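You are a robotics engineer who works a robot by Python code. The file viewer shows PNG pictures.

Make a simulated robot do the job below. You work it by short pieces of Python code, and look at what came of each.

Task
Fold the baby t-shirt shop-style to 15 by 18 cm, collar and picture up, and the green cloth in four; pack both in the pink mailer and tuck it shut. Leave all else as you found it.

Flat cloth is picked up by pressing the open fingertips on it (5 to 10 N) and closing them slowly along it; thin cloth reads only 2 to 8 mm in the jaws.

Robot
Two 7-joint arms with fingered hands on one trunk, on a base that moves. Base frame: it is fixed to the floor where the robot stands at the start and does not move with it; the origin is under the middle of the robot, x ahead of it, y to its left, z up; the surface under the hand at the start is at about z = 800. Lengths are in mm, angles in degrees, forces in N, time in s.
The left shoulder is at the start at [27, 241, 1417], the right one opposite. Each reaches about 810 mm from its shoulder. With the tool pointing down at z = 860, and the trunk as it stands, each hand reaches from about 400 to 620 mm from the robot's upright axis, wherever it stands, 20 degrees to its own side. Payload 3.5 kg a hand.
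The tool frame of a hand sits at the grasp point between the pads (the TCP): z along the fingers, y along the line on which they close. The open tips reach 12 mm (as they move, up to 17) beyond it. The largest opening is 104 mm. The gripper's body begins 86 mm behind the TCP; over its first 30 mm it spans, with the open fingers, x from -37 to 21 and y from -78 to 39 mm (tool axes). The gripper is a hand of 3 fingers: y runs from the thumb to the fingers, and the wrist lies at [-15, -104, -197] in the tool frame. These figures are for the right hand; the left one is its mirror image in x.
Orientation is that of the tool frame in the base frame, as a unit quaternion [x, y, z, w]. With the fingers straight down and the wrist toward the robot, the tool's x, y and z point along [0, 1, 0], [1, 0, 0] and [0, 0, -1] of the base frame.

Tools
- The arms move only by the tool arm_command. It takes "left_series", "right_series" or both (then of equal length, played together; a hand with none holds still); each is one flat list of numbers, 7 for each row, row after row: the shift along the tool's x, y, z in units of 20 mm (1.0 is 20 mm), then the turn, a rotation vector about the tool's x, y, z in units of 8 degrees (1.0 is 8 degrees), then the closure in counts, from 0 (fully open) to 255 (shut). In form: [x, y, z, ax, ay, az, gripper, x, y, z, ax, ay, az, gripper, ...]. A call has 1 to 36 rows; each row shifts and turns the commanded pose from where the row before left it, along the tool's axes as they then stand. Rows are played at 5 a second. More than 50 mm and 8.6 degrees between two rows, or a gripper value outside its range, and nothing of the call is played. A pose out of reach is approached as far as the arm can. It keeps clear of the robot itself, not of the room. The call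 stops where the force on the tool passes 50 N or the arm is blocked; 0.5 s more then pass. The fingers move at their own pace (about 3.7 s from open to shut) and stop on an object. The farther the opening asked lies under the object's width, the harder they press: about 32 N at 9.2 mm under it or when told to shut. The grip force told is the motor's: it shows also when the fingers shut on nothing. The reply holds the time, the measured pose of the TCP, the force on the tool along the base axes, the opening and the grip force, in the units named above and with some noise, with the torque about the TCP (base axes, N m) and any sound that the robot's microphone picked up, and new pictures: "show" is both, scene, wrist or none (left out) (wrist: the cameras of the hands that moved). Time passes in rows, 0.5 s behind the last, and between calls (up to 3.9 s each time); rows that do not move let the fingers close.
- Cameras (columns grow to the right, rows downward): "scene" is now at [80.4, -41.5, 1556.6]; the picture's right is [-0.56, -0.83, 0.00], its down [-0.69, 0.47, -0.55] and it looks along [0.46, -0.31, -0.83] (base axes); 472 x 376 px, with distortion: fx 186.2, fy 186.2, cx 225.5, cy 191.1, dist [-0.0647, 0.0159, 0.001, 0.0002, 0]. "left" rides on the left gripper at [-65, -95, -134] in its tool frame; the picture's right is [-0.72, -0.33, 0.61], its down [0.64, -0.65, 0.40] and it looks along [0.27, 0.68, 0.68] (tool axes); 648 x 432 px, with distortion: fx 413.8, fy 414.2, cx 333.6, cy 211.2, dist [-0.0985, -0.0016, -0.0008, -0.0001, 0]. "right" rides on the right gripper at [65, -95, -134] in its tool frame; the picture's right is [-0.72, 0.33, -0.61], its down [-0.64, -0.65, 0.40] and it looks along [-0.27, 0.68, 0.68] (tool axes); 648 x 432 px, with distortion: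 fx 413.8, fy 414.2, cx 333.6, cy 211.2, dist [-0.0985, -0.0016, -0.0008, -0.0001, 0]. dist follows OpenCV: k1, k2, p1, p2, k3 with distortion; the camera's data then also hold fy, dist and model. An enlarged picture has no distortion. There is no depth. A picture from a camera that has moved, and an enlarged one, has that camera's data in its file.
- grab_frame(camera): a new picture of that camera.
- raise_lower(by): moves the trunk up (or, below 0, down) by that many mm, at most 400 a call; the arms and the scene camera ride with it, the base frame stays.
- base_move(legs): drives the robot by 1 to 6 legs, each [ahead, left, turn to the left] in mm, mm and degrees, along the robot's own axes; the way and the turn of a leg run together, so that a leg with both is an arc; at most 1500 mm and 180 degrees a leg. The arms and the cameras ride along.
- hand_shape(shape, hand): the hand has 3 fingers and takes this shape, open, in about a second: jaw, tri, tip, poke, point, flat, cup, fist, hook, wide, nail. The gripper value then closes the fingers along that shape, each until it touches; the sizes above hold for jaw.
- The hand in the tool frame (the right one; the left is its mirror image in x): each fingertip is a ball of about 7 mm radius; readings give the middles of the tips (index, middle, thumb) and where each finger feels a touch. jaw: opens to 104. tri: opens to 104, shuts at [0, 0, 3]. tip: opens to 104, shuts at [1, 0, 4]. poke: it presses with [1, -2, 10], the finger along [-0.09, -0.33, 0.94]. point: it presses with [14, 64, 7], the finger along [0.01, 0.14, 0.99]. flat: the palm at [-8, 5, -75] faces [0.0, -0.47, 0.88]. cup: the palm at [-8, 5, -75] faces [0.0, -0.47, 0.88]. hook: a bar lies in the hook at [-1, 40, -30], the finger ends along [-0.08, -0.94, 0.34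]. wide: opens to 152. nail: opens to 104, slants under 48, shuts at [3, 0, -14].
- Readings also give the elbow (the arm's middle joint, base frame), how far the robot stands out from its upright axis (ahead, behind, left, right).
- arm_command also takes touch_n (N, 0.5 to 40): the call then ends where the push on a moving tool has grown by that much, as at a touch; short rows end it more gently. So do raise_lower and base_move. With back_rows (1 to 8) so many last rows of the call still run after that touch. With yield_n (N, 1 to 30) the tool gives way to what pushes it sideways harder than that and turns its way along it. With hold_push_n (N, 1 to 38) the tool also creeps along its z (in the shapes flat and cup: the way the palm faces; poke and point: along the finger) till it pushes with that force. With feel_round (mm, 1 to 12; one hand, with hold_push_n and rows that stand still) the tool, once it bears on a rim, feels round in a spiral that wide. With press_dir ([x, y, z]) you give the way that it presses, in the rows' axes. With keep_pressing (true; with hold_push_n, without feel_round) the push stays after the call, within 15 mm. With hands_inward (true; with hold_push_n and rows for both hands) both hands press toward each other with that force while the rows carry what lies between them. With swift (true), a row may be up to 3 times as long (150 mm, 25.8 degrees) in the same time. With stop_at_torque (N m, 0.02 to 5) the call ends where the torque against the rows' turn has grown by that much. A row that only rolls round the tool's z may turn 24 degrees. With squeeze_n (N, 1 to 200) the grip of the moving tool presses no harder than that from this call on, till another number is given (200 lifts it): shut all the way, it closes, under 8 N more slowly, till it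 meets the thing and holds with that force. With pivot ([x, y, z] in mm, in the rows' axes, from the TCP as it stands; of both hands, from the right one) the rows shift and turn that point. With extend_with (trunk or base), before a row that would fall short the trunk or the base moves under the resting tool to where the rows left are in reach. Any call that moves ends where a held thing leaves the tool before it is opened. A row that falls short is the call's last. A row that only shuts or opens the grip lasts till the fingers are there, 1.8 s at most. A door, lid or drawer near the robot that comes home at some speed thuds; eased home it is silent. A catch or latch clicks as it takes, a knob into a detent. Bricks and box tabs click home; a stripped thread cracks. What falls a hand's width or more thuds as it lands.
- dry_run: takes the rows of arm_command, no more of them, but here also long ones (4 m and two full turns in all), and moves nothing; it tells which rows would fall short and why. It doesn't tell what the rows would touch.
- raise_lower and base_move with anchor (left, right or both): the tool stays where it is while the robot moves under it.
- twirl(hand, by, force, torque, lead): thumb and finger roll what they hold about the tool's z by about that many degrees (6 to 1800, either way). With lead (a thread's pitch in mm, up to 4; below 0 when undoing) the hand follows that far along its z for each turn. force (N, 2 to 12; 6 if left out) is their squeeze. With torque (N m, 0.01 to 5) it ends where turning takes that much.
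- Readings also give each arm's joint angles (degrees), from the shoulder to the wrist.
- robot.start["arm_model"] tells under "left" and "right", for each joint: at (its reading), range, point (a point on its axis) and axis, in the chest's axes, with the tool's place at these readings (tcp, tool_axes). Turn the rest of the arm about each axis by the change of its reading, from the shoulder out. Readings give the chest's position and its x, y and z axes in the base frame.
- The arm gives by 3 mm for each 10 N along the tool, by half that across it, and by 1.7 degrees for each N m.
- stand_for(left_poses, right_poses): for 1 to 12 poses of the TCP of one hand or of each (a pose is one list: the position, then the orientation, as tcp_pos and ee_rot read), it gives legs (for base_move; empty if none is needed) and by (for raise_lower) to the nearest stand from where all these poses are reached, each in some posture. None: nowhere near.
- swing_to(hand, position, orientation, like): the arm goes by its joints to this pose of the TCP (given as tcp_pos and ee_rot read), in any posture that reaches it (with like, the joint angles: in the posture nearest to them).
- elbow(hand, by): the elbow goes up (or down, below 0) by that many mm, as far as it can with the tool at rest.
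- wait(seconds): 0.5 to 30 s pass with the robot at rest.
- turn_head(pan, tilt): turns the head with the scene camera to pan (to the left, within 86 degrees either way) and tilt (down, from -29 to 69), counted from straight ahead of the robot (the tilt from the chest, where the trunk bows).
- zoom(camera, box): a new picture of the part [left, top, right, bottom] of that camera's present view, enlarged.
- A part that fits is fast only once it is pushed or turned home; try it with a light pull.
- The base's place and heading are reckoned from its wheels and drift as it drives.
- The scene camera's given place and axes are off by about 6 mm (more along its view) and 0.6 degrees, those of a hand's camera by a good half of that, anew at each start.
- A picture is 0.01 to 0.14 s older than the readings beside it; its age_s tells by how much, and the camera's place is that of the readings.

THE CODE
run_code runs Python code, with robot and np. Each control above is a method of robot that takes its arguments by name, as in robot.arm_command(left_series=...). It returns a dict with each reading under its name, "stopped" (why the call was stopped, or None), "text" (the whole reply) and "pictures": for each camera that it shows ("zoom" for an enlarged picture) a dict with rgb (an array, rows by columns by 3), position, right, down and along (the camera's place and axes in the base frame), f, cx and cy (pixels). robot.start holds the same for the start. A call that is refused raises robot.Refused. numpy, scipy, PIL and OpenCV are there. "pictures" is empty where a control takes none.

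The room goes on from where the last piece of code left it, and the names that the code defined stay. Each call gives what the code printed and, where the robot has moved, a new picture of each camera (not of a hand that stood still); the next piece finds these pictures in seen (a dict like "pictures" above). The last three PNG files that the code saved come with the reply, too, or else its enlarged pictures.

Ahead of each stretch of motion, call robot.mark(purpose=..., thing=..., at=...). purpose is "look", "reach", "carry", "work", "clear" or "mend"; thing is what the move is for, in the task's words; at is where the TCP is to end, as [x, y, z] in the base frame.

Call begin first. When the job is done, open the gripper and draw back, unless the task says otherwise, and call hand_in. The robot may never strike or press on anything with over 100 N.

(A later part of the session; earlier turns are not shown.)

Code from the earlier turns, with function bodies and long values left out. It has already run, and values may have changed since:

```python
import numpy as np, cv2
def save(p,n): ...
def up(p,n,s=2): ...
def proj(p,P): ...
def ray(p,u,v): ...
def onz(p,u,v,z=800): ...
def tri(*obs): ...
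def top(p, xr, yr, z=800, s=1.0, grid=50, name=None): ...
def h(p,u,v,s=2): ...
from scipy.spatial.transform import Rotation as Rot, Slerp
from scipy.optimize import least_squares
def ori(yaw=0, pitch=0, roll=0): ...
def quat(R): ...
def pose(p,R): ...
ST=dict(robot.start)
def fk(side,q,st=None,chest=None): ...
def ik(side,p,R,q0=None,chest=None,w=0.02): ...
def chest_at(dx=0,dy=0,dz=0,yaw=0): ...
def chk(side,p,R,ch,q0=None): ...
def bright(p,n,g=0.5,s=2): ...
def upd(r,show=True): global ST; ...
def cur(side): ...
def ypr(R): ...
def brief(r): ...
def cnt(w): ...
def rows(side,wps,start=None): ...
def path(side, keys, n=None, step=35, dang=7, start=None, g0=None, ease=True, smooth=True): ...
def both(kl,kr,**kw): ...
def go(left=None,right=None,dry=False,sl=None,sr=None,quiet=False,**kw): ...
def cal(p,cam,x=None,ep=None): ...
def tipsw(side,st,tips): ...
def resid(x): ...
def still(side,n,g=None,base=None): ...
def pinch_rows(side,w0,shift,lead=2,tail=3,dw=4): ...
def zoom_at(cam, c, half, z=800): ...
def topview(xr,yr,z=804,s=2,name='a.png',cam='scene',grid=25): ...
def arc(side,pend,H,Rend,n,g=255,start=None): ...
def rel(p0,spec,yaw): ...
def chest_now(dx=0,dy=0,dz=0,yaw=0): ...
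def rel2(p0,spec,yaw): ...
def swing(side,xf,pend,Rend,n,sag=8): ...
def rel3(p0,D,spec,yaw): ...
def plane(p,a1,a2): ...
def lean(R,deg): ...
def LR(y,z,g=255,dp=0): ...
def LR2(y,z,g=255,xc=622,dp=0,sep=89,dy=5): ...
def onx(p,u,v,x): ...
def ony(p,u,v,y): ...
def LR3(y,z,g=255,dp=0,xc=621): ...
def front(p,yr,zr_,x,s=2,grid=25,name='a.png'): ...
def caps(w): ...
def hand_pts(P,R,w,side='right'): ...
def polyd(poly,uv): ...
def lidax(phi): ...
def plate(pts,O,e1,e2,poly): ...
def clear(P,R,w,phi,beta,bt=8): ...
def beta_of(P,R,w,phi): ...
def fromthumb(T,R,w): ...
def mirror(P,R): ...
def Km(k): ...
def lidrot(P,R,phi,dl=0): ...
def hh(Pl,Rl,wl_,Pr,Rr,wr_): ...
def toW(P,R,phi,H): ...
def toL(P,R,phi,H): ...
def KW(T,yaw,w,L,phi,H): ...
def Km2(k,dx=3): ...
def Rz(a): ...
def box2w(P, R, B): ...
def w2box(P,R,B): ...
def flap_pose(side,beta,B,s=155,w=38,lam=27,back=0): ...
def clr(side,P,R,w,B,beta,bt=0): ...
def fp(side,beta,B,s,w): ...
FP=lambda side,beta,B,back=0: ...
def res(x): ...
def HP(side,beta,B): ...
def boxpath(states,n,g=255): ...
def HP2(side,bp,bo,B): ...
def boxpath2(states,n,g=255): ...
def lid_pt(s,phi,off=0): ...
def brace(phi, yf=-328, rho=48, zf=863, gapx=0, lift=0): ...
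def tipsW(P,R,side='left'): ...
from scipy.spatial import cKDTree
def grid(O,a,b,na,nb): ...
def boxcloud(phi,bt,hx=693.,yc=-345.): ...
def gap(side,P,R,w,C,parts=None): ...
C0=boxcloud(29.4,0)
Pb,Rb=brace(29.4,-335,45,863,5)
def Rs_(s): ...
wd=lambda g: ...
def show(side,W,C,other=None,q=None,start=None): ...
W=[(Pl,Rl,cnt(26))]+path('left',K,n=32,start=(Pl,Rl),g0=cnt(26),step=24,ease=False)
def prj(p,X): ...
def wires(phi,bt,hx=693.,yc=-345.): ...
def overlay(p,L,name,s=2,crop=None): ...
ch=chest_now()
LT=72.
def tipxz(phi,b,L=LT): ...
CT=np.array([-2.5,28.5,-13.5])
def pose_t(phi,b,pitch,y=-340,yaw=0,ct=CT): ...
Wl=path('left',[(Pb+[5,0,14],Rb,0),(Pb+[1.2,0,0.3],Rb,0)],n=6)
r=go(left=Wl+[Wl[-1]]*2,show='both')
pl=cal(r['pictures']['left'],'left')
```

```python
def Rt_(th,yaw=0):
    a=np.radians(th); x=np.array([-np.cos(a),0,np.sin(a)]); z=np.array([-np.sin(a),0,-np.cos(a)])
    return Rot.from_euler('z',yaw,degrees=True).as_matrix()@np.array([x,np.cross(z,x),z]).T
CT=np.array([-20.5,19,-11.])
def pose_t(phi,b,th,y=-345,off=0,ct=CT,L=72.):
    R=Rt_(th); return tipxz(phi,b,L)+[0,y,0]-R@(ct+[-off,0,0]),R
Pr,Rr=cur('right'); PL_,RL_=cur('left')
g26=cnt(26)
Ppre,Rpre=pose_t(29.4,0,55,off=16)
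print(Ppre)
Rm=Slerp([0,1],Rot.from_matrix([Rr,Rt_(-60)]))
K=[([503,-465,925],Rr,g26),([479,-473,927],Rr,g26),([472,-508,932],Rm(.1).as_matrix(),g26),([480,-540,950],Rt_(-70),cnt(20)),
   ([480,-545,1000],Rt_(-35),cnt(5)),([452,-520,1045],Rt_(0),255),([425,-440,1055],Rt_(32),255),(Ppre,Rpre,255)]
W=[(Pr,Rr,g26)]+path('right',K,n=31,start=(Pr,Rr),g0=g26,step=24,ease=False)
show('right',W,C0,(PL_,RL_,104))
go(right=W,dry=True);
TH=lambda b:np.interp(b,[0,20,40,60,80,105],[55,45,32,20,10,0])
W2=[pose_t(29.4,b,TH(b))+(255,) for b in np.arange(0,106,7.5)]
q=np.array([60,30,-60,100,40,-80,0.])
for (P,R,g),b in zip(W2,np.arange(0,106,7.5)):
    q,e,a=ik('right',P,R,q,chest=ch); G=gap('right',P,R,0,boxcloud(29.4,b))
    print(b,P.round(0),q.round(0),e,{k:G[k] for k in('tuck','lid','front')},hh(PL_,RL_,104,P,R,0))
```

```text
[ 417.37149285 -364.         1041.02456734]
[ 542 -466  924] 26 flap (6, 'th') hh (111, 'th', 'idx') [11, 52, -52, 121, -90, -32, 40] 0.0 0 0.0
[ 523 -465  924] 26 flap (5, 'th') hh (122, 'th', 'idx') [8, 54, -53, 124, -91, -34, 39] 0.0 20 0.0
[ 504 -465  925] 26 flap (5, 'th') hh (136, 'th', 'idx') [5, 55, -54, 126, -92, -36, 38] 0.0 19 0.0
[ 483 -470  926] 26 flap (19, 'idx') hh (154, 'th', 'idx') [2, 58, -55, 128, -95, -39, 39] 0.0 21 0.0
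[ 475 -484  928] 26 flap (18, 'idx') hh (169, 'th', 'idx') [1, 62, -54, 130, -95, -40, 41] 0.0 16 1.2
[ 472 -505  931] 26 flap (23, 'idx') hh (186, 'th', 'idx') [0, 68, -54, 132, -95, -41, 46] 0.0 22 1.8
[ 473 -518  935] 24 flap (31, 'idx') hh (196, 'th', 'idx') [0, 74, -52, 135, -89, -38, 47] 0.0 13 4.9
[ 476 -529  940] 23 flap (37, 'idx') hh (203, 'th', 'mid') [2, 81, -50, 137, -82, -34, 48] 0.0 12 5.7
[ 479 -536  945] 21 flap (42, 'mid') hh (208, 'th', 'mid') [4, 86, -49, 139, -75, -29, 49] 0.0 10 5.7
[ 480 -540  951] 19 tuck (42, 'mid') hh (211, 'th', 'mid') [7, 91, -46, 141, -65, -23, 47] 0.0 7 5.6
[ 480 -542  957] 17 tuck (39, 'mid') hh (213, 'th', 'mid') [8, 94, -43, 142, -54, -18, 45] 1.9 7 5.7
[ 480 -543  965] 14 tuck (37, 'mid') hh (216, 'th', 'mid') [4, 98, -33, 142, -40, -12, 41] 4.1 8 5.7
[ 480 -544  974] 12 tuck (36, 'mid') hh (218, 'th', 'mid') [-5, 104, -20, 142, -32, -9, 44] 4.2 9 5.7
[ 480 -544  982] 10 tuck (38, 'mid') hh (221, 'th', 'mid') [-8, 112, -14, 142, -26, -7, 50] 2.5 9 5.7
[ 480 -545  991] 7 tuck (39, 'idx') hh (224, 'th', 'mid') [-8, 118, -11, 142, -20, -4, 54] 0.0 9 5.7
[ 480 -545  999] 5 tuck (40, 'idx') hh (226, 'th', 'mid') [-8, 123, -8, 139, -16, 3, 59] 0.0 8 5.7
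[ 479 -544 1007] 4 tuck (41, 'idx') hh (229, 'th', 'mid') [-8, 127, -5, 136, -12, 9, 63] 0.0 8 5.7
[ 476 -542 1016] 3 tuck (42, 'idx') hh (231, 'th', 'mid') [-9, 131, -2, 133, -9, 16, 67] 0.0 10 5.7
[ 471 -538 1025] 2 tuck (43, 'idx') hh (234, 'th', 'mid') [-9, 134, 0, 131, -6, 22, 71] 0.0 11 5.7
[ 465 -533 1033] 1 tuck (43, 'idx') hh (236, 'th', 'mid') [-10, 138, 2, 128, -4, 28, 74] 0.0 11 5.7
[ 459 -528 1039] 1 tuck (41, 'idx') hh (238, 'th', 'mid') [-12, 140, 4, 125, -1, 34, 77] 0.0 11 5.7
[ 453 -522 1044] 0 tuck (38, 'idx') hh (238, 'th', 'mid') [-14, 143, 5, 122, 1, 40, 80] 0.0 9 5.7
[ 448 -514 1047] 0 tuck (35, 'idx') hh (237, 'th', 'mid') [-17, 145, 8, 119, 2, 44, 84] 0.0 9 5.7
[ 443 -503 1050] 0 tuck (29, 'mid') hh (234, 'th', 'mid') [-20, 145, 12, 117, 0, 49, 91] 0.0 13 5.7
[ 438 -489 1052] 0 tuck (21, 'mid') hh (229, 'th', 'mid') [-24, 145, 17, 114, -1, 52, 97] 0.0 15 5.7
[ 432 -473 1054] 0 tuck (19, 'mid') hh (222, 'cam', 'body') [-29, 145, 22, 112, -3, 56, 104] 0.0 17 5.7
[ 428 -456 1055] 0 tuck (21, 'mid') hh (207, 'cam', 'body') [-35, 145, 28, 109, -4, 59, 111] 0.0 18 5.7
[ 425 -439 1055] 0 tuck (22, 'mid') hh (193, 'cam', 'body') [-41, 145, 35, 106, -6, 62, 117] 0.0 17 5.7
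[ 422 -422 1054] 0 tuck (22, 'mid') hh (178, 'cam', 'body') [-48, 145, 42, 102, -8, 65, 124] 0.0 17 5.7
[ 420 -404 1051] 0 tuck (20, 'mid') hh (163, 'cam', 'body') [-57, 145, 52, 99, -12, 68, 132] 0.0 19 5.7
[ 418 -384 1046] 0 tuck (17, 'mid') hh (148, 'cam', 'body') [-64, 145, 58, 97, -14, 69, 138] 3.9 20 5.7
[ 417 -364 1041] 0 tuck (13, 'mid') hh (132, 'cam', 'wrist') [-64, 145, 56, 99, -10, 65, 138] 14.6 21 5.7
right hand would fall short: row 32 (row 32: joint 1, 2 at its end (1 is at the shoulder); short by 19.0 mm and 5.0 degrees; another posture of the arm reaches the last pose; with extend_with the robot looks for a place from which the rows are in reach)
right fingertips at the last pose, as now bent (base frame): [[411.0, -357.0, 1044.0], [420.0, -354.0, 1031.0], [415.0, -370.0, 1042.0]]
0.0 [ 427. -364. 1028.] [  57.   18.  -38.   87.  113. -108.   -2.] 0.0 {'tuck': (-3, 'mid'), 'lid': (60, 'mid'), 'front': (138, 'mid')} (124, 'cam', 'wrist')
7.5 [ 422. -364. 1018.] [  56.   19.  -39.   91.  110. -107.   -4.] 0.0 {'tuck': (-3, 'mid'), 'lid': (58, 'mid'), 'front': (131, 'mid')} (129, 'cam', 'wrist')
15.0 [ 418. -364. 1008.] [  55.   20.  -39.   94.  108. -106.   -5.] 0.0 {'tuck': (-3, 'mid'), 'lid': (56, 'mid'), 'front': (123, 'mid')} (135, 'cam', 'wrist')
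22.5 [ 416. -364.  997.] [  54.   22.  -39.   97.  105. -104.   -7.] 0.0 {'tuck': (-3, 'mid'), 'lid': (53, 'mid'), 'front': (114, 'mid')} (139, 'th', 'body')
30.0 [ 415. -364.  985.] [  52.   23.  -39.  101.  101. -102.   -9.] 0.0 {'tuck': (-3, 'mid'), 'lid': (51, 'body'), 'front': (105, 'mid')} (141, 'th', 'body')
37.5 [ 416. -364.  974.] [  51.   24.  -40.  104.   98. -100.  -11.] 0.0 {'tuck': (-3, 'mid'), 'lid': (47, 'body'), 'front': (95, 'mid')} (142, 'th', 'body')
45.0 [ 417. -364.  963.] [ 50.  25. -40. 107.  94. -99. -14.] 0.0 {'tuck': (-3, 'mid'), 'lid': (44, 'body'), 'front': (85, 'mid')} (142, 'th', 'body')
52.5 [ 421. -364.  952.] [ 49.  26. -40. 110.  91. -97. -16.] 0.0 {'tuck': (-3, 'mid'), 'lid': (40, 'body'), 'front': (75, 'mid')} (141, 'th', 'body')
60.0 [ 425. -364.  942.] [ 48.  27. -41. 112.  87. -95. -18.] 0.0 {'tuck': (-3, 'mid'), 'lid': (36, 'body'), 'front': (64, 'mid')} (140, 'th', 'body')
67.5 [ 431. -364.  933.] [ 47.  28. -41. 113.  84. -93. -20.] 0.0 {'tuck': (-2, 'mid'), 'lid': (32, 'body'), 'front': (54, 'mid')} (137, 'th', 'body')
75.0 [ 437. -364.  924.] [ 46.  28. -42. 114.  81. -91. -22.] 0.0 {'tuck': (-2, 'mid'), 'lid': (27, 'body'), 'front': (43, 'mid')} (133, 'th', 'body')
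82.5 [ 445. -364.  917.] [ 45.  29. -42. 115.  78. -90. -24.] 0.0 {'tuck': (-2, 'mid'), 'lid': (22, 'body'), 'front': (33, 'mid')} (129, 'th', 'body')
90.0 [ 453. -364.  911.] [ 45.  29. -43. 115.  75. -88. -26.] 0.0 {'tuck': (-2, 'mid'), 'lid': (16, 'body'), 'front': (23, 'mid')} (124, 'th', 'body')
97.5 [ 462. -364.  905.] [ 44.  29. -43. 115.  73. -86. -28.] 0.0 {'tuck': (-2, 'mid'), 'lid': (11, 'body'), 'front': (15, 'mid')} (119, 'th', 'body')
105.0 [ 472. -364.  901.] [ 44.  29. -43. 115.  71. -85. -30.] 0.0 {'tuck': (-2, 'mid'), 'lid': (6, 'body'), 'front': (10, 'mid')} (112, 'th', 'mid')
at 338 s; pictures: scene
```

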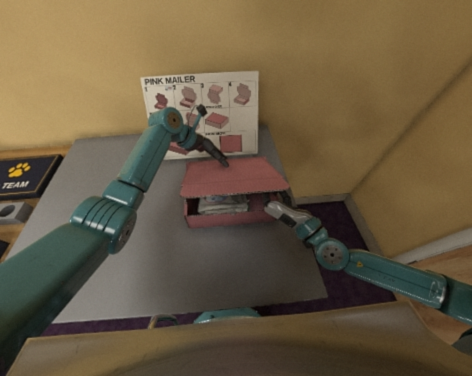

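```python
qa=np.array(ST['right_joint angles']); qb=ik('right',Ppre,Rpre,[57,18,-38,87,113,-108,-2],chest=ch)[0]; print(qb)
prev=None
for s in np.linspace(0,1,11):
    t,Rt,pts=fk('right',qa+(qb-qa)*s,chest=ch)
    print(round(s,1),t.round(0),Rt[:,1].round(2),Rt[:,2].round(2),0 if prev is None else round(np.degrees(Rot.from_matrix(prev.T@Rt).magnitude()),1),pts[5].round(0)); prev=Rt
def Rr_(s):
    if s<=0: return Rr
    if s>=1: return Rpre
    return fk('right',qa+(qb-qa)*s,chest=ch)[1]
K=[([503,-465,925],Rr,g26),([479,-473,927],Rr,g26),([473,-508,930],Rr_(.02),g26),([498,-536,934],Rr_(.1),cnt(20)),
   ([545,-540,950],Rr_(.3),cnt(5)),([540,-515,1000],Rr_(.52),255),([470,-450,1050],Rr_(.78),255),(Ppre,Rpre,255)]
W=[(Pr,Rr,g26)]+path('right',K,n=33,start=(Pr,Rr),g0=g26,step=24,ease=False)
show('right',W,C0,(PL_,RL_,104))
go(right=W,dry=True);
```

```text
[  57.1   18.7  -37.7   90.5  114.  -107.8    0.9]
0.0 [ 543. -467.  924.] [0.12 0.98 0.16] [ 0.99 -0.12  0.02] 0 [ 334. -547.  919.]
0.1 [ 588. -508.  914.] [0.36 0.88 0.3 ] [ 0.93 -0.33 -0.15] 18.5 [ 367. -541.  927.]
0.2 [ 617. -541.  890.] [0.58 0.73 0.36] [ 0.8  -0.46 -0.38] 18.4 [ 399. -534.  939.]
0.3 [ 629. -557.  857.] [0.76 0.56 0.32] [ 0.62 -0.5  -0.61] 18.1 [ 430. -527.  955.]
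0.4 [ 625. -550.  826.] [0.88 0.43 0.19] [ 0.39 -0.44 -0.81] 18.0 [ 459. -520.  974.]
0.5 [ 606. -520.  806.] [0.93 0.38 0.01] [ 0.14 -0.31 -0.94] 18.1 [ 487. -513.  996.]
0.6 [ 576. -474.  808.] [ 0.89  0.43 -0.17] [-0.11 -0.14 -0.98] 18.5 [ 512. -505. 1020.]
0.7 [ 537. -424.  836.] [ 0.76  0.58 -0.29] [-0.35 -0.   -0.94] 19.2 [ 536. -496. 1048.]
0.8 [ 495. -382.  890.] [ 0.56  0.77 -0.31] [-0.56  0.08 -0.82] 20.3 [ 556. -488. 1077.]
0.9 [ 453. -360.  962.] [ 0.3   0.93 -0.21] [-0.72  0.08 -0.69] 21.5 [ 573. -478. 1109.]
1.0 [ 417. -364. 1041.] [-0.  1. -0.] [-0.82 -0.   -0.57] 22.8 [ 588. -468. 1142.]
[ 542 -466  924] 26 flap (6, 'th') hh (111, 'th', 'idx') [11, 52, -52, 121, -90, -32, 40] 0.0 0 0.0
[ 519 -465  924] 26 flap (5, 'th') hh (124, 'th', 'idx') [8, 54, -53, 124, -91, -34, 38] 0.0 23 0.0
[ 497 -466  925] 26 flap (8, 'th') hh (141, 'th', 'idx') [4, 56, -54, 127, -93, -37, 38] 0.0 23 0.0
[ 478 -475  927] 26 flap (19, 'idx') hh (161, 'th', 'idx') [1, 59, -55, 129, -95, -40, 40] 0.0 21 0.3
[ 474 -499  929] 26 flap (18, 'idx') hh (179, 'th', 'idx') [0, 63, -54, 130, -96, -44, 44] 0.0 24 2.3
[ 476 -517  931] 24 flap (25, 'idx') hh (191, 'th', 'idx') [-2, 65, -53, 131, -93, -47, 46] 0.0 19 4.7
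[ 489 -532  933] 21 flap (27, 'idx') hh (194, 'th', 'idx') [-1, 64, -50, 132, -85, -48, 44] 0.0 20 6.6
[ 501 -536  935] 19 flap (23, 'idx') hh (189, 'th', 'idx') [0, 62, -49, 134, -75, -50, 39] 0.0 13 6.6
[ 512 -538  937] 16 flap (18, 'idx') hh (183, 'th', 'idx') [3, 60, -48, 136, -63, -52, 33] 0.0 11 6.6
[ 524 -539  939] 13 tuck (7, 'body') hh (177, 'th', 'idx') [7, 57, -48, 138, -52, -56, 28] 0.0 12 6.6
[ 534 -539  942] 10 tuck (-1, 'body') hh (172, 'th', 'idx') [11, 54, -47, 139, -42, -61, 24] 0.0 11 6.6
[ 541 -540  945] 8 tuck (-11, 'body') hh (170, 'th', 'idx') [15, 51, -46, 140, -32, -67, 20] 0.0 8 6.6
[ 545 -540  949] 5 tuck (-3, 'body') hh (169, 'th', 'idx') [19, 48, -44, 140, -25, -74, 18] 0.0 5 6.6
[ 545 -539  954] 4 tuck (8, 'body') hh (170, 'th', 'idx') [22, 47, -42, 142, -14, -80, 16] 0.0 5 6.5
[ 544 -537  962] 3 tuck (20, 'body') hh (171, 'th', 'idx') [27, 45, -39, 142, -4, -86, 15] 0.2 8 6.6
[ 544 -533  971] 2 lid (32, 'idx') hh (171, 'th', 'idx') [32, 42, -36, 141, 6, -93, 14] 0.0 10 6.6
[ 543 -527  981] 1 lid (37, 'idx') hh (171, 'th', 'idx') [36, 39, -33, 140, 15, -99, 14] 0.0 11 6.6
[ 542 -522  990] 0 lid (37, 'idx') hh (171, 'th', 'idx') [40, 36, -30, 137, 23, -106, 14] 0.0 11 6.6
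[ 540 -516  999] 0 lid (37, 'idx') hh (171, 'th', 'idx') [44, 32, -27, 134, 30, -111, 16] 0.0 10 6.6
[ 537 -510 1007] 0 lid (35, 'idx') hh (171, 'th', 'idx') [48, 32, -25, 130, 38, -113, 16] 0.0 10 6.4
[ 531 -503 1015] 0 lid (34, 'idx') hh (172, 'th', 'idx') [51, 33, -25, 127, 48, -113, 19] 0.0 13 6.6
[ 521 -495 1024] 0 lid (33, 'idx') hh (174, 'th', 'idx') [54, 34, -25, 124, 58, -113, 21] 0.0 15 6.6
[ 510 -486 1033] 0 tuck (33, 'idx') hh (177, 'th', 'idx') [57, 34, -25, 121, 66, -113, 22] 0.0 16 6.6
[ 498 -477 1040] 0 tuck (32, 'idx') hh (180, 'th', 'idx') [58, 34, -26, 119, 73, -113, 24] 0.0 17 6.6
[ 487 -467 1046] 0 tuck (32, 'idx') hh (183, 'th', 'mid') [59, 34, -25, 116, 80, -113, 25] 0.0 16 6.6
[ 476 -457 1049] 0 tuck (29, 'mid') hh (182, 'th', 'mid') [59, 32, -25, 114, 85, -113, 26] 0.0 15 6.6
[ 467 -447 1050] 0 tuck (25, 'mid') hh (179, 'cam', 'body') [58, 31, -25, 111, 89, -113, 25] 0.0 13 6.4
[ 459 -436 1050] 0 tuck (20, 'mid') hh (171, 'cam', 'body') [57, 29, -25, 108, 92, -113, 22] 0.0 13 6.6
[ 452 -425 1050] 0 tuck (16, 'mid') hh (163, 'cam', 'body') [56, 26, -25, 106, 96, -113, 19] 0.0 13 6.6
[ 444 -414 1049] 0 tuck (11, 'mid') hh (155, 'cam', 'body') [56, 24, -25, 103, 99, -113, 16] 0.0 14 6.6
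[ 437 -402 1048] 0 tuck (9, 'mid') hh (149, 'cam', 'body') [55, 22, -26, 101, 102, -113, 13] 0.0 14 6.6
[ 430 -390 1047] 0 tuck (10, 'mid') hh (143, 'cam', 'body') [55, 19, -27, 98, 104, -113, 10] 0.0 14 6.6
[ 424 -377 1044] 0 tuck (11, 'mid') hh (138, 'cam', 'body') [54, 17, -29, 94, 107, -113, 7] 0.0 15 6.6
[ 417 -364 1041] 0 tuck (13, 'mid') hh (132, 'cam', 'wrist') [54, 14, -31, 90, 110, -113, 3] 0.0 15 6.6
every row is in reach
right fingertips at the last pose, as now bent (base frame): [[412.0, -357.0, 1044.0], [421.0, -354.0, 1031.0], [416.0, -370.0, 1042.0]]
at 338 s; pictures: scene
```

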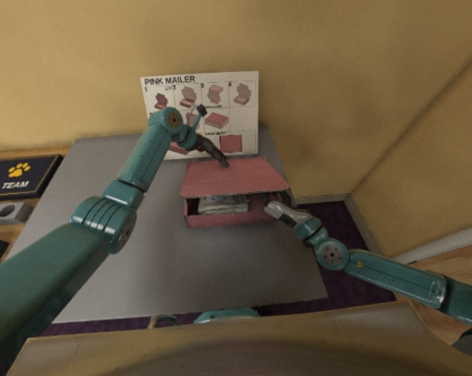

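```python
Rm=Slerp([0,1],Rot.from_matrix([Rr,Rt_(-70,-15)]))
K=[([503,-465,925],Rr,g26),([479,-473,927],Rr,g26),([473,-508,930],Rm(.1).as_matrix(),g26),([500,-545,936],Rt_(-70,-15),cnt(20)),
   ([540,-556,955],Rt_(-42,-25),cnt(5)),([528,-530,1005],Rt_(-8,-30),255),([462,-455,1056],Rt_(30,-18),255),(Ppre,Rpre,255)]
W=[(Pr,Rr,g26)]+path('right',K,n=31,start=(Pr,Rr),g0=g26,step=24,ease=False)
show('right',W,C0,(PL_,RL_,104))
go(right=W,dry=True);
```

```text
[ 542 -466  924] 26 flap (6, 'th') hh (111, 'th', 'idx') [11, 52, -52, 121, -90, -32, 40] 0.0 0 0.0
[ 522 -465  924] 26 flap (5, 'th') hh (123, 'th', 'idx') [8, 54, -53, 124, -91, -34, 39] 0.0 21 0.0
[ 501 -465  925] 26 flap (6, 'th') hh (137, 'th', 'idx') [5, 55, -54, 126, -92, -36, 38] 0.0 20 0.0
[ 480 -471  927] 26 flap (20, 'idx') hh (157, 'th', 'idx') [2, 58, -55, 129, -95, -40, 39] 0.0 22 0.0
[ 475 -489  928] 26 flap (17, 'idx') hh (172, 'th', 'idx') [0, 62, -54, 130, -95, -41, 42] 0.0 18 1.1
[ 473 -509  930] 25 flap (24, 'idx') hh (188, 'th', 'idx') [-1, 67, -53, 132, -94, -42, 44] 0.0 21 1.8
[ 477 -523  932] 24 flap (29, 'idx') hh (195, 'th', 'idx') [0, 72, -52, 136, -81, -41, 38] 0.0 14 6.0
[ 486 -534  933] 22 flap (32, 'idx') hh (199, 'th', 'mid') [3, 75, -51, 139, -66, -40, 32] 0.0 15 6.0
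[ 496 -543  935] 20 flap (35, 'mid') hh (200, 'th', 'mid') [9, 77, -51, 141, -49, -39, 23] 0.0 13 6.0
[ 504 -547  937] 18 tuck (27, 'body') hh (199, 'th', 'mid') [15, 78, -52, 142, -34, -39, 17] 2.0 10 5.8
[ 515 -550  940] 15 tuck (22, 'body') hh (196, 'th', 'mid') [22, 78, -53, 142, -18, -39, 12] 2.6 11 6.0
[ 525 -553  944] 12 tuck (22, 'body') hh (193, 'th', 'idx') [30, 78, -53, 142, -1, -41, 5] 0.0 11 6.0
[ 534 -555  948] 9 tuck (20, 'body') hh (191, 'th', 'idx') [36, 76, -53, 140, 14, -43, 0] 0.0 10 6.0
[ 539 -556  953] 6 tuck (24, 'body') hh (191, 'th', 'idx') [41, 75, -53, 139, 27, -47, -4] 0.0 7 6.0
[ 540 -556  958] 4 tuck (33, 'body') hh (192, 'th', 'idx') [46, 74, -52, 137, 38, -49, -7] 0.0 6 5.9
[ 539 -553  966] 3 lid (38, 'idx') hh (192, 'th', 'idx') [50, 74, -51, 135, 50, -52, -10] 0.0 8 6.0
[ 537 -549  975] 2 lid (40, 'idx') hh (193, 'th', 'idx') [53, 72, -50, 133, 60, -55, -12] 0.0 10 6.0
[ 535 -544  985] 1 lid (42, 'idx') hh (193, 'th', 'idx') [56, 70, -49, 130, 68, -60, -13] 0.0 11 6.0
[ 532 -538  994] 1 lid (44, 'idx') hh (193, 'th', 'idx') [59, 68, -48, 127, 75, -64, -13] 0.0 12 6.0
[ 529 -531 1003] 0 lid (43, 'idx') hh (193, 'th', 'idx') [62, 66, -47, 124, 81, -67, -12] 0.0 12 6.0
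[ 524 -524 1012] 0 lid (41, 'idx') hh (194, 'th', 'idx') [64, 64, -46, 120, 88, -71, -13] 0.0 12 5.9
[ 516 -515 1022] 0 lid (41, 'idx') hh (195, 'th', 'mid') [66, 61, -46, 117, 94, -75, -14] 0.0 15 6.0
[ 506 -505 1032] 0 tuck (38, 'idx') hh (194, 'th', 'mid') [67, 59, -46, 114, 99, -79, -13] 0.0 18 6.0
[ 494 -493 1042] 0 tuck (34, 'idx') hh (195, 'th', 'mid') [68, 57, -46, 112, 104, -82, -12] 0.0 19 6.0
[ 482 -480 1049] 0 tuck (33, 'idx') hh (196, 'th', 'mid') [69, 54, -46, 110, 109, -84, -10] 0.0 19 6.0
[ 471 -467 1054] 0 tuck (31, 'th') hh (196, 'th', 'mid') [69, 52, -47, 108, 112, -86, -9] 0.0 18 6.0
[ 461 -453 1056] 0 tuck (28, 'th') hh (191, 'cam', 'body') [69, 50, -47, 106, 116, -87, -8] 0.0 17 5.9
[ 452 -438 1056] 0 tuck (22, 'mid') hh (178, 'cam', 'body') [69, 46, -49, 104, 118, -89, -7] 0.0 18 6.0
[ 443 -421 1054] 0 tuck (17, 'mid') hh (165, 'cam', 'body') [69, 42, -51, 101, 120, -91, -7] 0.0 19 6.0
[ 434 -403 1052] 0 tuck (14, 'mid') hh (153, 'cam', 'body') [69, 37, -52, 98, 122, -92, -6] 0.0 20 6.0
[ 426 -384 1047] 0 tuck (14, 'mid') hh (143, 'cam', 'body') [69, 33, -54, 94, 124, -94, -6] 0.0 21 6.0
[ 417 -364 1041] 0 tuck (13, 'mid') hh (132, 'cam', 'wrist') [68, 28, -56, 90, 126, -95, -6] 0.0 23 6.0
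every row is in reach
right fingertips at the last pose, as now bent (base frame): [[411.0, -357.0, 1044.0], [421.0, -354.0, 1031.0], [415.0, -369.0, 1042.0]]
at 338 s; pictures: scene
```

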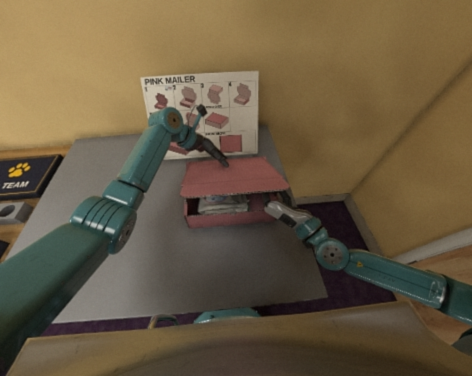

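```python
robot.mark(purpose='clear',thing='pink mailer',at=[float(v) for v in W[6][0].round()])
r=go(right=W[:7],show='both')
pr=cal(r['pictures']['right'],'right'); overlay(pr,wires(29.4,0),'ov_r.png')
z=robot.zoom(camera='scene',box=[165,140,315,245])['pictures']['zoom']; overlay(cal(z,'scene'),wires(29.4,0),'ov_s.png')
```

```text
t 340.2 stopped: None
  left [662.9, -333.0, 899.7] ypr [0.1, -37.1, -45.1] F [0.6, 3.5, 1.0] w 101.8 gf 0.0 q [58, -2, -26, 57, 47, -81, 53] elb [399.0, -80.0, 1025.0]
  right [477.1, -523.1, 931.2] ypr [79.9, 6.1, -83.0] F [1.3, -0.3, 3.9] w 24.6 gf 0.1 q [-2, 71, -50, 136, -82, -40, 39] elb [144.0, -817.0, 1079.0]
  > left_touch: [-, -, [5.3, -61.9, 4.0]]
  > right joints allow a turn about the tool's z of: [200.0, -20.0]
at 340 s; pictures: scene, right, ov_r.png, ov_s.png
```

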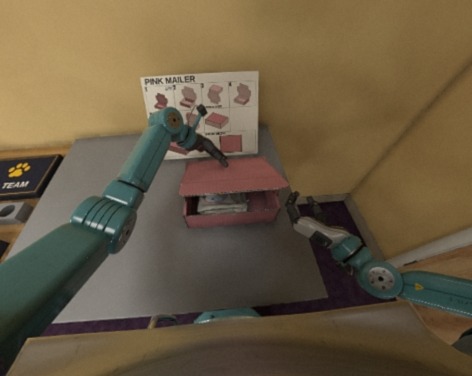

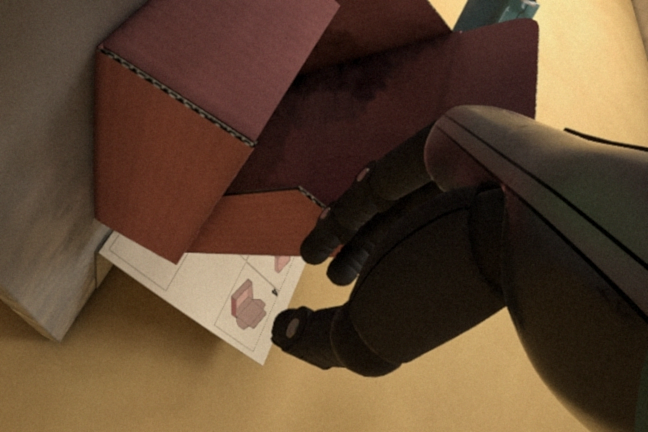

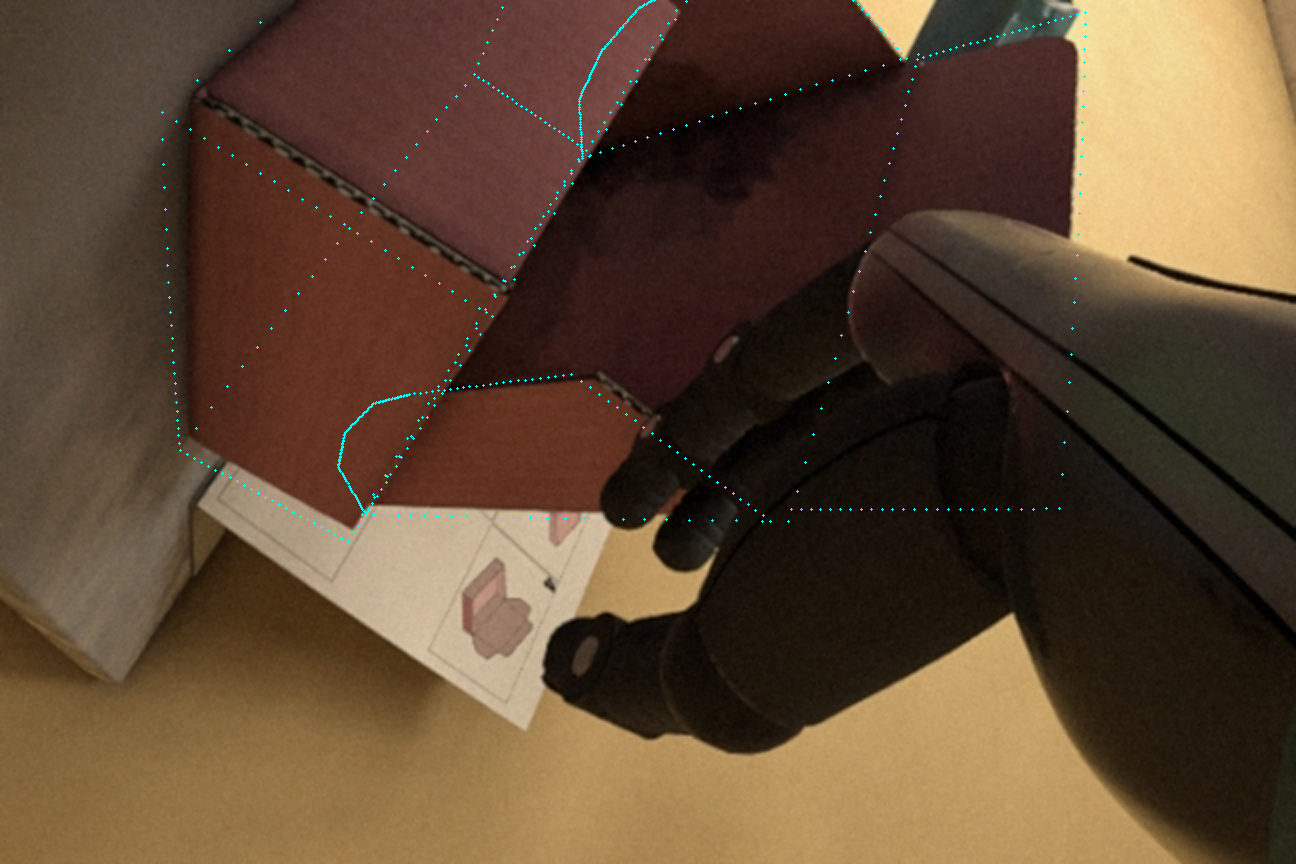

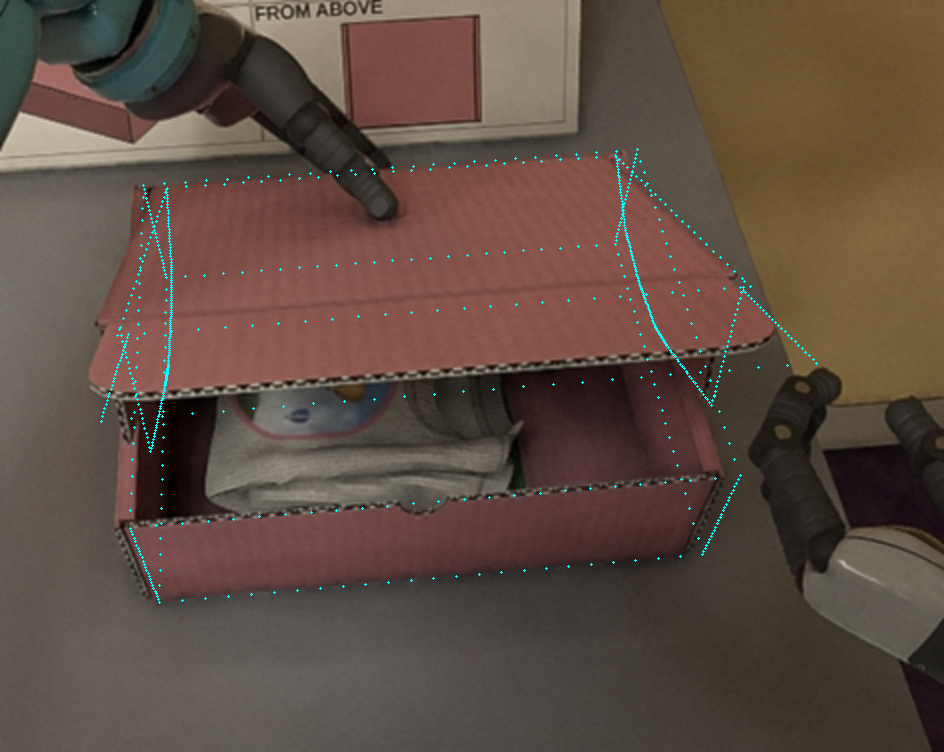

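```python
zs=cal(z,'scene')
def bx(x,p):
    hx,yc,psi=x[:3]; return np.array([hx,yc,0])+Rot.from_euler('z',psi,degrees=True).as_matrix()@np.array(p,float)
def feats(x):
    hx,yc,psi,hw,phi,beta,L,Ll,D=x; d,n=lidax(phi); b=np.radians(beta); t=d*np.cos(b)+n*np.sin(b); H=np.array([0,0,879.]); Y=np.array([0,1.,0])
    F={'flt':[-D,hw,880],'frt':[-D,-hw,880],'flb':[-D,hw,800],'frb':[-D,-hw,800],'blt':[2.5,hw,880],'brt':[2.5,-hw,880],'brb':[2.5,-hw,800],
       'cl':H+Ll*d+127*Y,'cr':H+Ll*d-127*Y,'t0':H+Ll*d+L*t+100*Y,'t1':H+Ll*d+L*t-100*Y}
    return {k:bx(x,v) for k,v in F.items()}
obsP=[(pr,'frt',510,292),(pr,'frb',195,93),(pr,'brb',190,437),(pr,'brt',355,528),(pr,'flt',680,10),(pr,'cl',908,61),
      (zs,'flt',115,525),(zs,'frt',722,477),(zs,'flb',143,598),(zs,'frb',690,555),(zs,'blt',135,188),(zs,'brt',627,153),(zs,'cl',99,320),(zs,'cr',738,276)]
obsL=[(pr,1077,70),(pr,1071,230),(zs,140,393),(zs,450,369),(zs,730,347)]
def res(x):
    F=feats(x); o=[]
    for p,k,u,v in obsP:
        dd=ray(*h(p,u,v)); o+=list(np.cross(dd,F[k]-p['position']))
    for p,u,v in obsL:
        dd=ray(*h(p,u,v)); nn=np.cross(dd,F['t1']-F['t0']); nn/=np.linalg.norm(nn); o.append(nn@(F['t0']-p['position']))
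    o+=[(x[7]-210)/2,(x[8]-213)/2]
    return np.array(o)
s=least_squares(res,[693,-345,0,138,30,0,72,210,213]); X=s.x; print(X.round(1),np.abs(s.fun).max().round(1),s.fun.std().round(2))
for k,v in feats(X).items(): print(k,v.round(1))
```

```text
[ 693.  -347.3   -2.2  133.8   30.5   -1.7   73.7  207.6  198.2] 63.8 10.38
flt [ 500.  -205.9  880. ]
frt [ 489.7 -473.3  880. ]
flb [ 500.  -205.9  800. ]
frb [ 489.7 -473.3  800. ]
blt [ 700.6 -213.7  880. ]
brt [ 690.3 -481.   880. ]
brb [ 690.3 -481.   800. ]
cl [ 519.1 -213.5  984.2]
cr [ 509.3 -467.3  984.2]
t0 [ 455.6 -238.  1023.5]
t1 [ 447.9 -437.9 1023.5]
at 340 s; pictures: none, as the robot has not moved
```

```python
obsP=[o for o in obsP if not(o[0] is pr and o[1]=='flt')]
s=least_squares(res,[693,-345,0,138,30,0,72,210,213]); X=s.x; print(X.round(1),np.abs(s.fun).max().round(1),s.fun.std().round(2))
print(s.fun.round(1))
for k,v in feats(X).items(): print(k,v.round(1))
```

```text
[ 6.923e+02 -3.397e+02 -5.000e-01  1.395e+02  3.070e+01 -7.000e-01
  7.460e+01  2.052e+02  2.113e+02] 2.4 0.86
[-0.4  0.6 -0.2 -1.3  1.5 -0.5 -0.3  0.7 -0.6  0.1 -0.4 -0.4  0.8 -1.
  2.  -0.  -0.3 -0.1 -0.5  0.2 -0.3 -1.4  0.5 -0.5  1.2  0.1  0.5  0.2
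 -1.7 -0.2 -0.2 -0.2 -0.1 -0.3 -0.  -0.2  2.1 -0.4  1.9  0.1 -0.1 -0.5
 -0.   0.5 -2.4 -0.9]
flt [ 482.2 -198.4  880. ]
frt [ 479.8 -477.3  880. ]
flb [ 482.2 -198.4  800. ]
frb [ 479.8 -477.3  800. ]
blt [ 696.  -200.2  880. ]
brt [ 693.6 -479.2  880. ]
brb [ 693.6 -479.2  800. ]
cl [ 517.  -211.2  983.9]
cr [ 514.8 -465.1  983.9]
t0 [ 453.1 -237.6 1022.8]
t1 [ 451.4 -437.6 1022.8]
at 340 s; pictures: none, as the robot has not moved
```

```python
HXn,HZn=692.5,879.; LL=206.5; LT=74.; YB=-339.7
def tipxz(phi,b,L=None):
    L=LT if L is None else L
    d,n=lidax(phi); bb=np.radians(b); return np.array([HXn,0,HZn])+LL*d+L*(d*np.cos(bb)+n*np.sin(bb))
def pose_t(phi,b,th,y=-340,off=0,ct=CT,L=None):
    R=Rt_(th); return tipxz(phi,b,L)+[0,y,0]-R@(ct+[-off,0,0]),R
def boxcloud2(phi,bt):
    C=boxcloud(phi,bt,hx=HXn,yc=YB); d,n=lidax(phi); H=np.array([HXn,YB,879.]); Y=np.array([0,1.,0]); b=np.radians(bt); t=d*np.cos(b)+n*np.sin(b)
    C['lid']=cKDTree(grid(H-127*Y,LL*d,254*Y,71,86)); C['tuck']=cKDTree(grid(H+LL*d-123*Y,LT*t,246*Y,38,124)); return C
def wires2(phi,bt,hx=None,yc=None):
    hx=HXn if hx is None else hx; yc=YB if yc is None else yc
    d,n=lidax(phi); H=np.array([hx,yc,879.]); Y=np.array([0,1.,0]); b=np.radians(bt); t=d*np.cos(b)+n*np.sin(b); L=[]
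    L.append([H-127*Y,H+LL*d-127*Y,H+LL*d+127*Y,H+127*Y,H-127*Y])
    Cc=H+LL*d; L.append([Cc-123*Y,Cc+LT*t-123*Y,Cc+LT*t+123*Y,Cc+123*Y])
    x0,x1=hx-211.5,hx+2.5
    L.append([[x0,yc-140,880],[x0,yc+140,880],[x1,yc+140,880],[x1,yc-140,880],[x0,yc-140,880]])
    L.append([[x0,yc-140,880],[x0,yc-140,800],[x0,yc+140,800],[x0,yc+140,880]])
    return L
C1=boxcloud2(30.7,0)
Ppre,Rpre=pose_t(30.7,0,55,off=14); print(Ppre)
K=[([500,-543,936],Rt_(-70,-15),cnt(20)),([540,-553,955],Rt_(-42,-25),cnt(5)),([528,-526,1006],Rt_(-8,-30),255),([464,-450,1060],Rt_(30,-18),255),(Ppre,Rpre,255)]
W=path('right',K,n=26,step=24,ease=False)
print([min(v[0] for v in gap('right',P,R,wd(g),C1).values()) for P,R,g in W])
d=go(right=W,dry=True)
if 'every row' in d['text']:
    robot.mark(purpose='reach',thing='pink mailer tuck flap',at=[float(v) for v in Ppre.round()])
    r=go(right=W,show='both')
    pr=cal(r['pictures']['right'],'right'); overlay(pr,wires2(30.7,0),'ov_r.png')
    print(ST['right_fingertips'])
```

```text
[ 422.51237828 -359.         1044.1586932 ]
[35, 38, 35, 27, 25, 23, 23, 29, 38, 40, 40, 42, 43, 41, 40, 39, 35, 32, 30, 29, 25, 20, 17, 15, 14, 13]
every row is in reach
right fingertips at the last pose, as now bent (base frame): [[417.0, -340.0, 1047.0], [426.0, -340.0, 1033.0], [421.0, -379.0, 1043.0]]
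t 346.1 stopped: None
  left [663.0, -333.0, 899.9] ypr [-0.0, -37.2, -45.3] F [0.8, 3.1, 1.4] w 93.3 gf 0.0 q [58, -2, -26, 57, 47, -81, 53] elb [400.0, -80.0, 1025.0]
  right [422.5, -358.6, 1044.7] ypr [90.0, -0.3, 55.2] F [-2.0, 4.7, -4.8] w 0.0 gf 2.9 q [68, 26, -54, 89, 125, -97, -5] elb [399.0, -650.0, 1070.0]
  > left_touch: [-, -, [5.6, -59.9, 8.6]]
  > right joints allow a turn about the tool's z of: [170.0, -60.0]
[[6.8, 5.3, 4.6], [-11.4, 4.2, 3.5], [0.4, -5.1, 2.2]]
at 346 s; pictures: scene, right, left, ov_r.png
```

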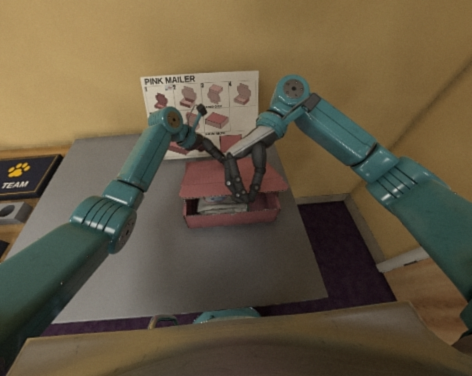

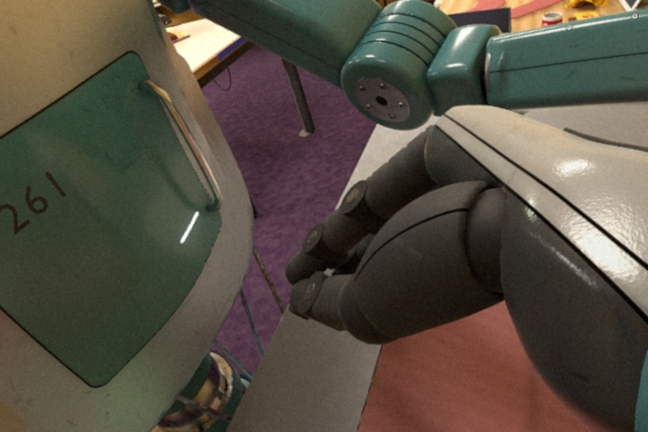

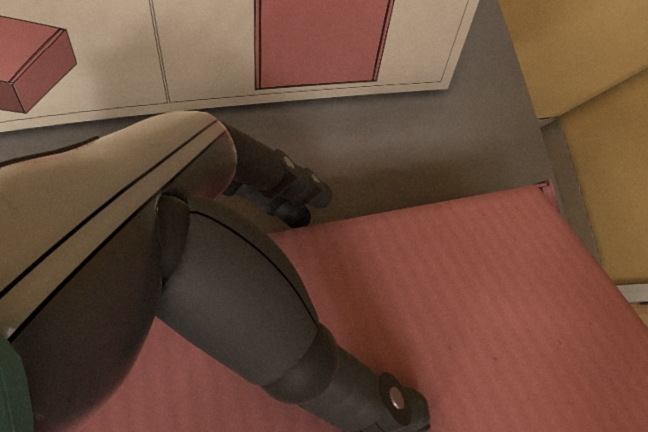

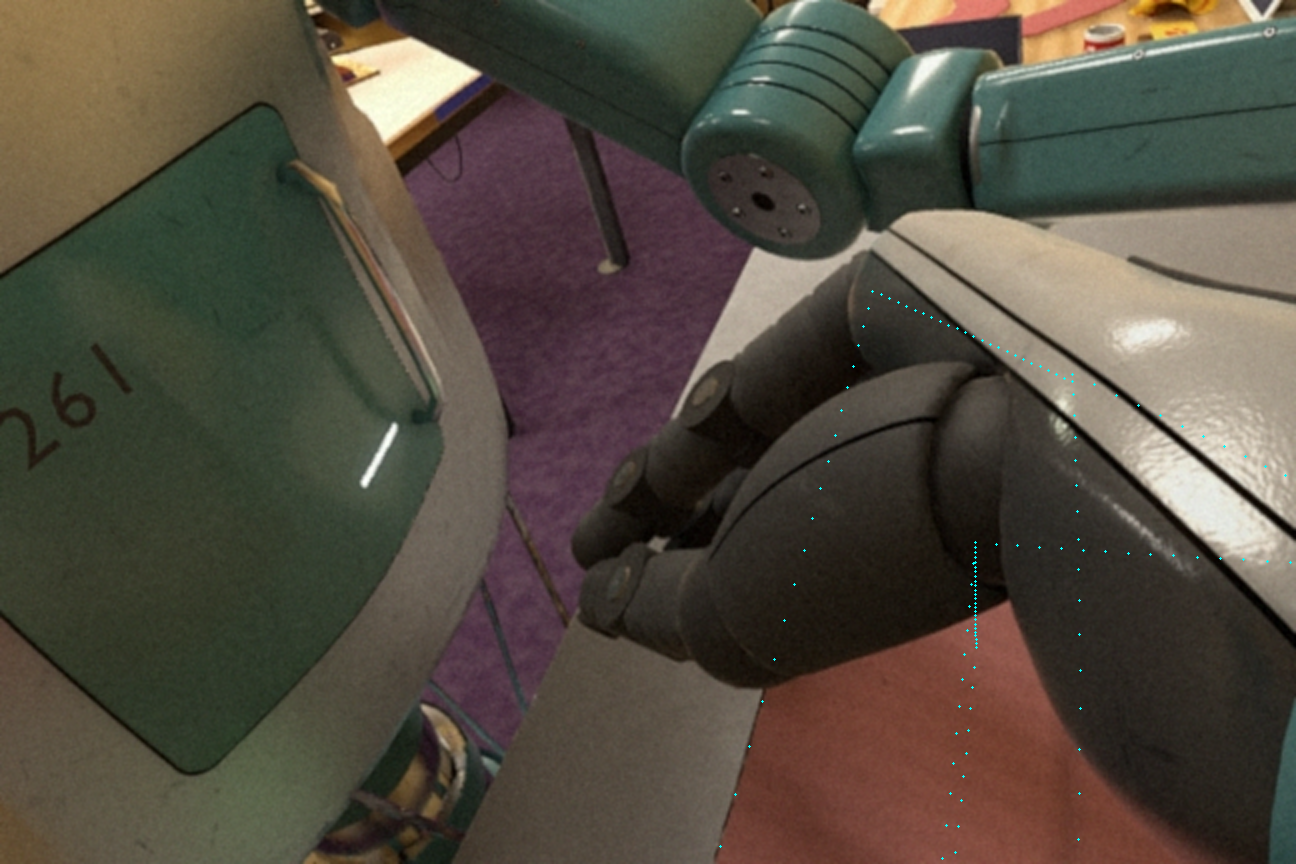

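```python
print(ST['left_fingertips'],ST['left_gripper_width'],ST.get('left_touch'))
pl=cal(seen['left'],'left'); overlay(pl,wires2(30.7,0),'ov_l.png')
z=robot.zoom(camera='scene',box=[165,140,315,245])['pictures']['zoom']; overlay(cal(z,'scene'),wires2(30.7,0),'ov_s.png')
```

```text
[[-5.5, 57.9, 3.6], [10.1, 59.0, 4.3], [-1.0, -54.7, 1.0]] 93.3 [None, None, [5.6, -59.9, 8.6]]
at 348 s; pictures: ov_l.png, ov_s.png
```

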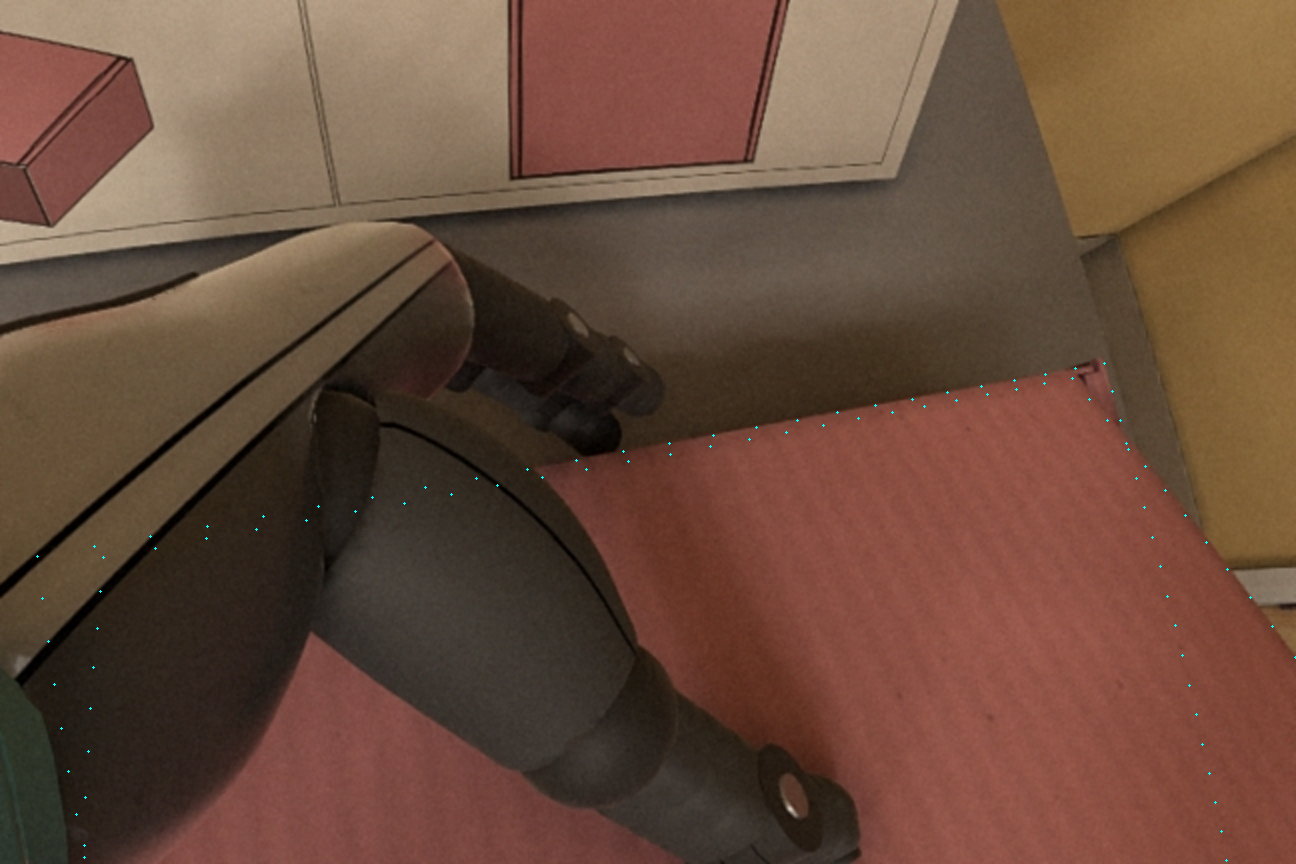

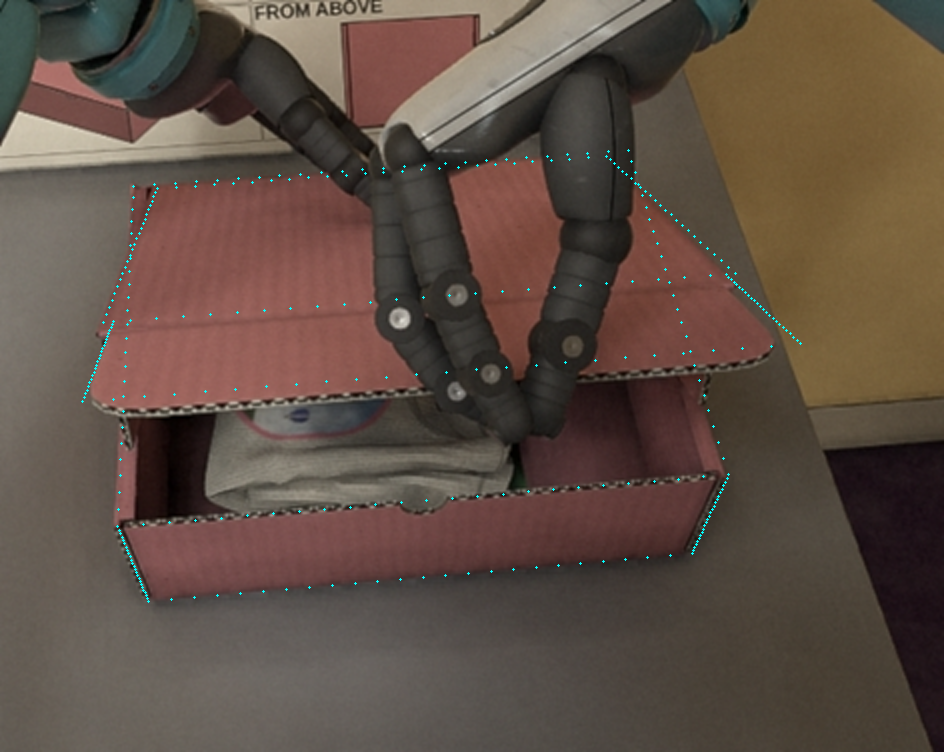

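```python
r=upd(robot.wait(seconds=0.5)); print(ST['left_fingertips'],ST['left_mean force'],ST['right_mean force'])
z=robot.zoom(camera='scene',box=[165,140,315,245])['pictures']['zoom']; zs=cal(z,'scene'); overlay(zs,wires2(29.2,0),'ov_s.png')
F0r=np.array(ST['right_mean force']); F0l=np.array(ST['left_mean force'])
```

```text
t 350.7 stopped: None
  left [663.1, -333.1, 900.0] ypr [0.1, -37.2, -45.2] F [1.3, 3.1, 1.7] w 93.3 gf 0.1 q [58, -2, -26, 57, 47, -81, 53] elb [400.0, -80.0, 1025.0]
  right [422.6, -358.8, 1044.7] ypr [89.8, -0.2, 55.1] F [-2.1, 4.8, -4.8] w 0.0 gf 2.8 q [68, 26, -54, 89, 125, -97, -5] elb [399.0, -650.0, 1070.0]
  > left_touch: [-, -, [6.0, -60.3, 8.3]]
[[-5.5, 57.9, 3.6], [10.1, 59.0, 4.3], [-1.0, -54.7, 1.0]] [1.28, 2.72, 1.86] [-1.98, 4.78, -4.67]
at 351 s; pictures: scene, ov_s.png
```

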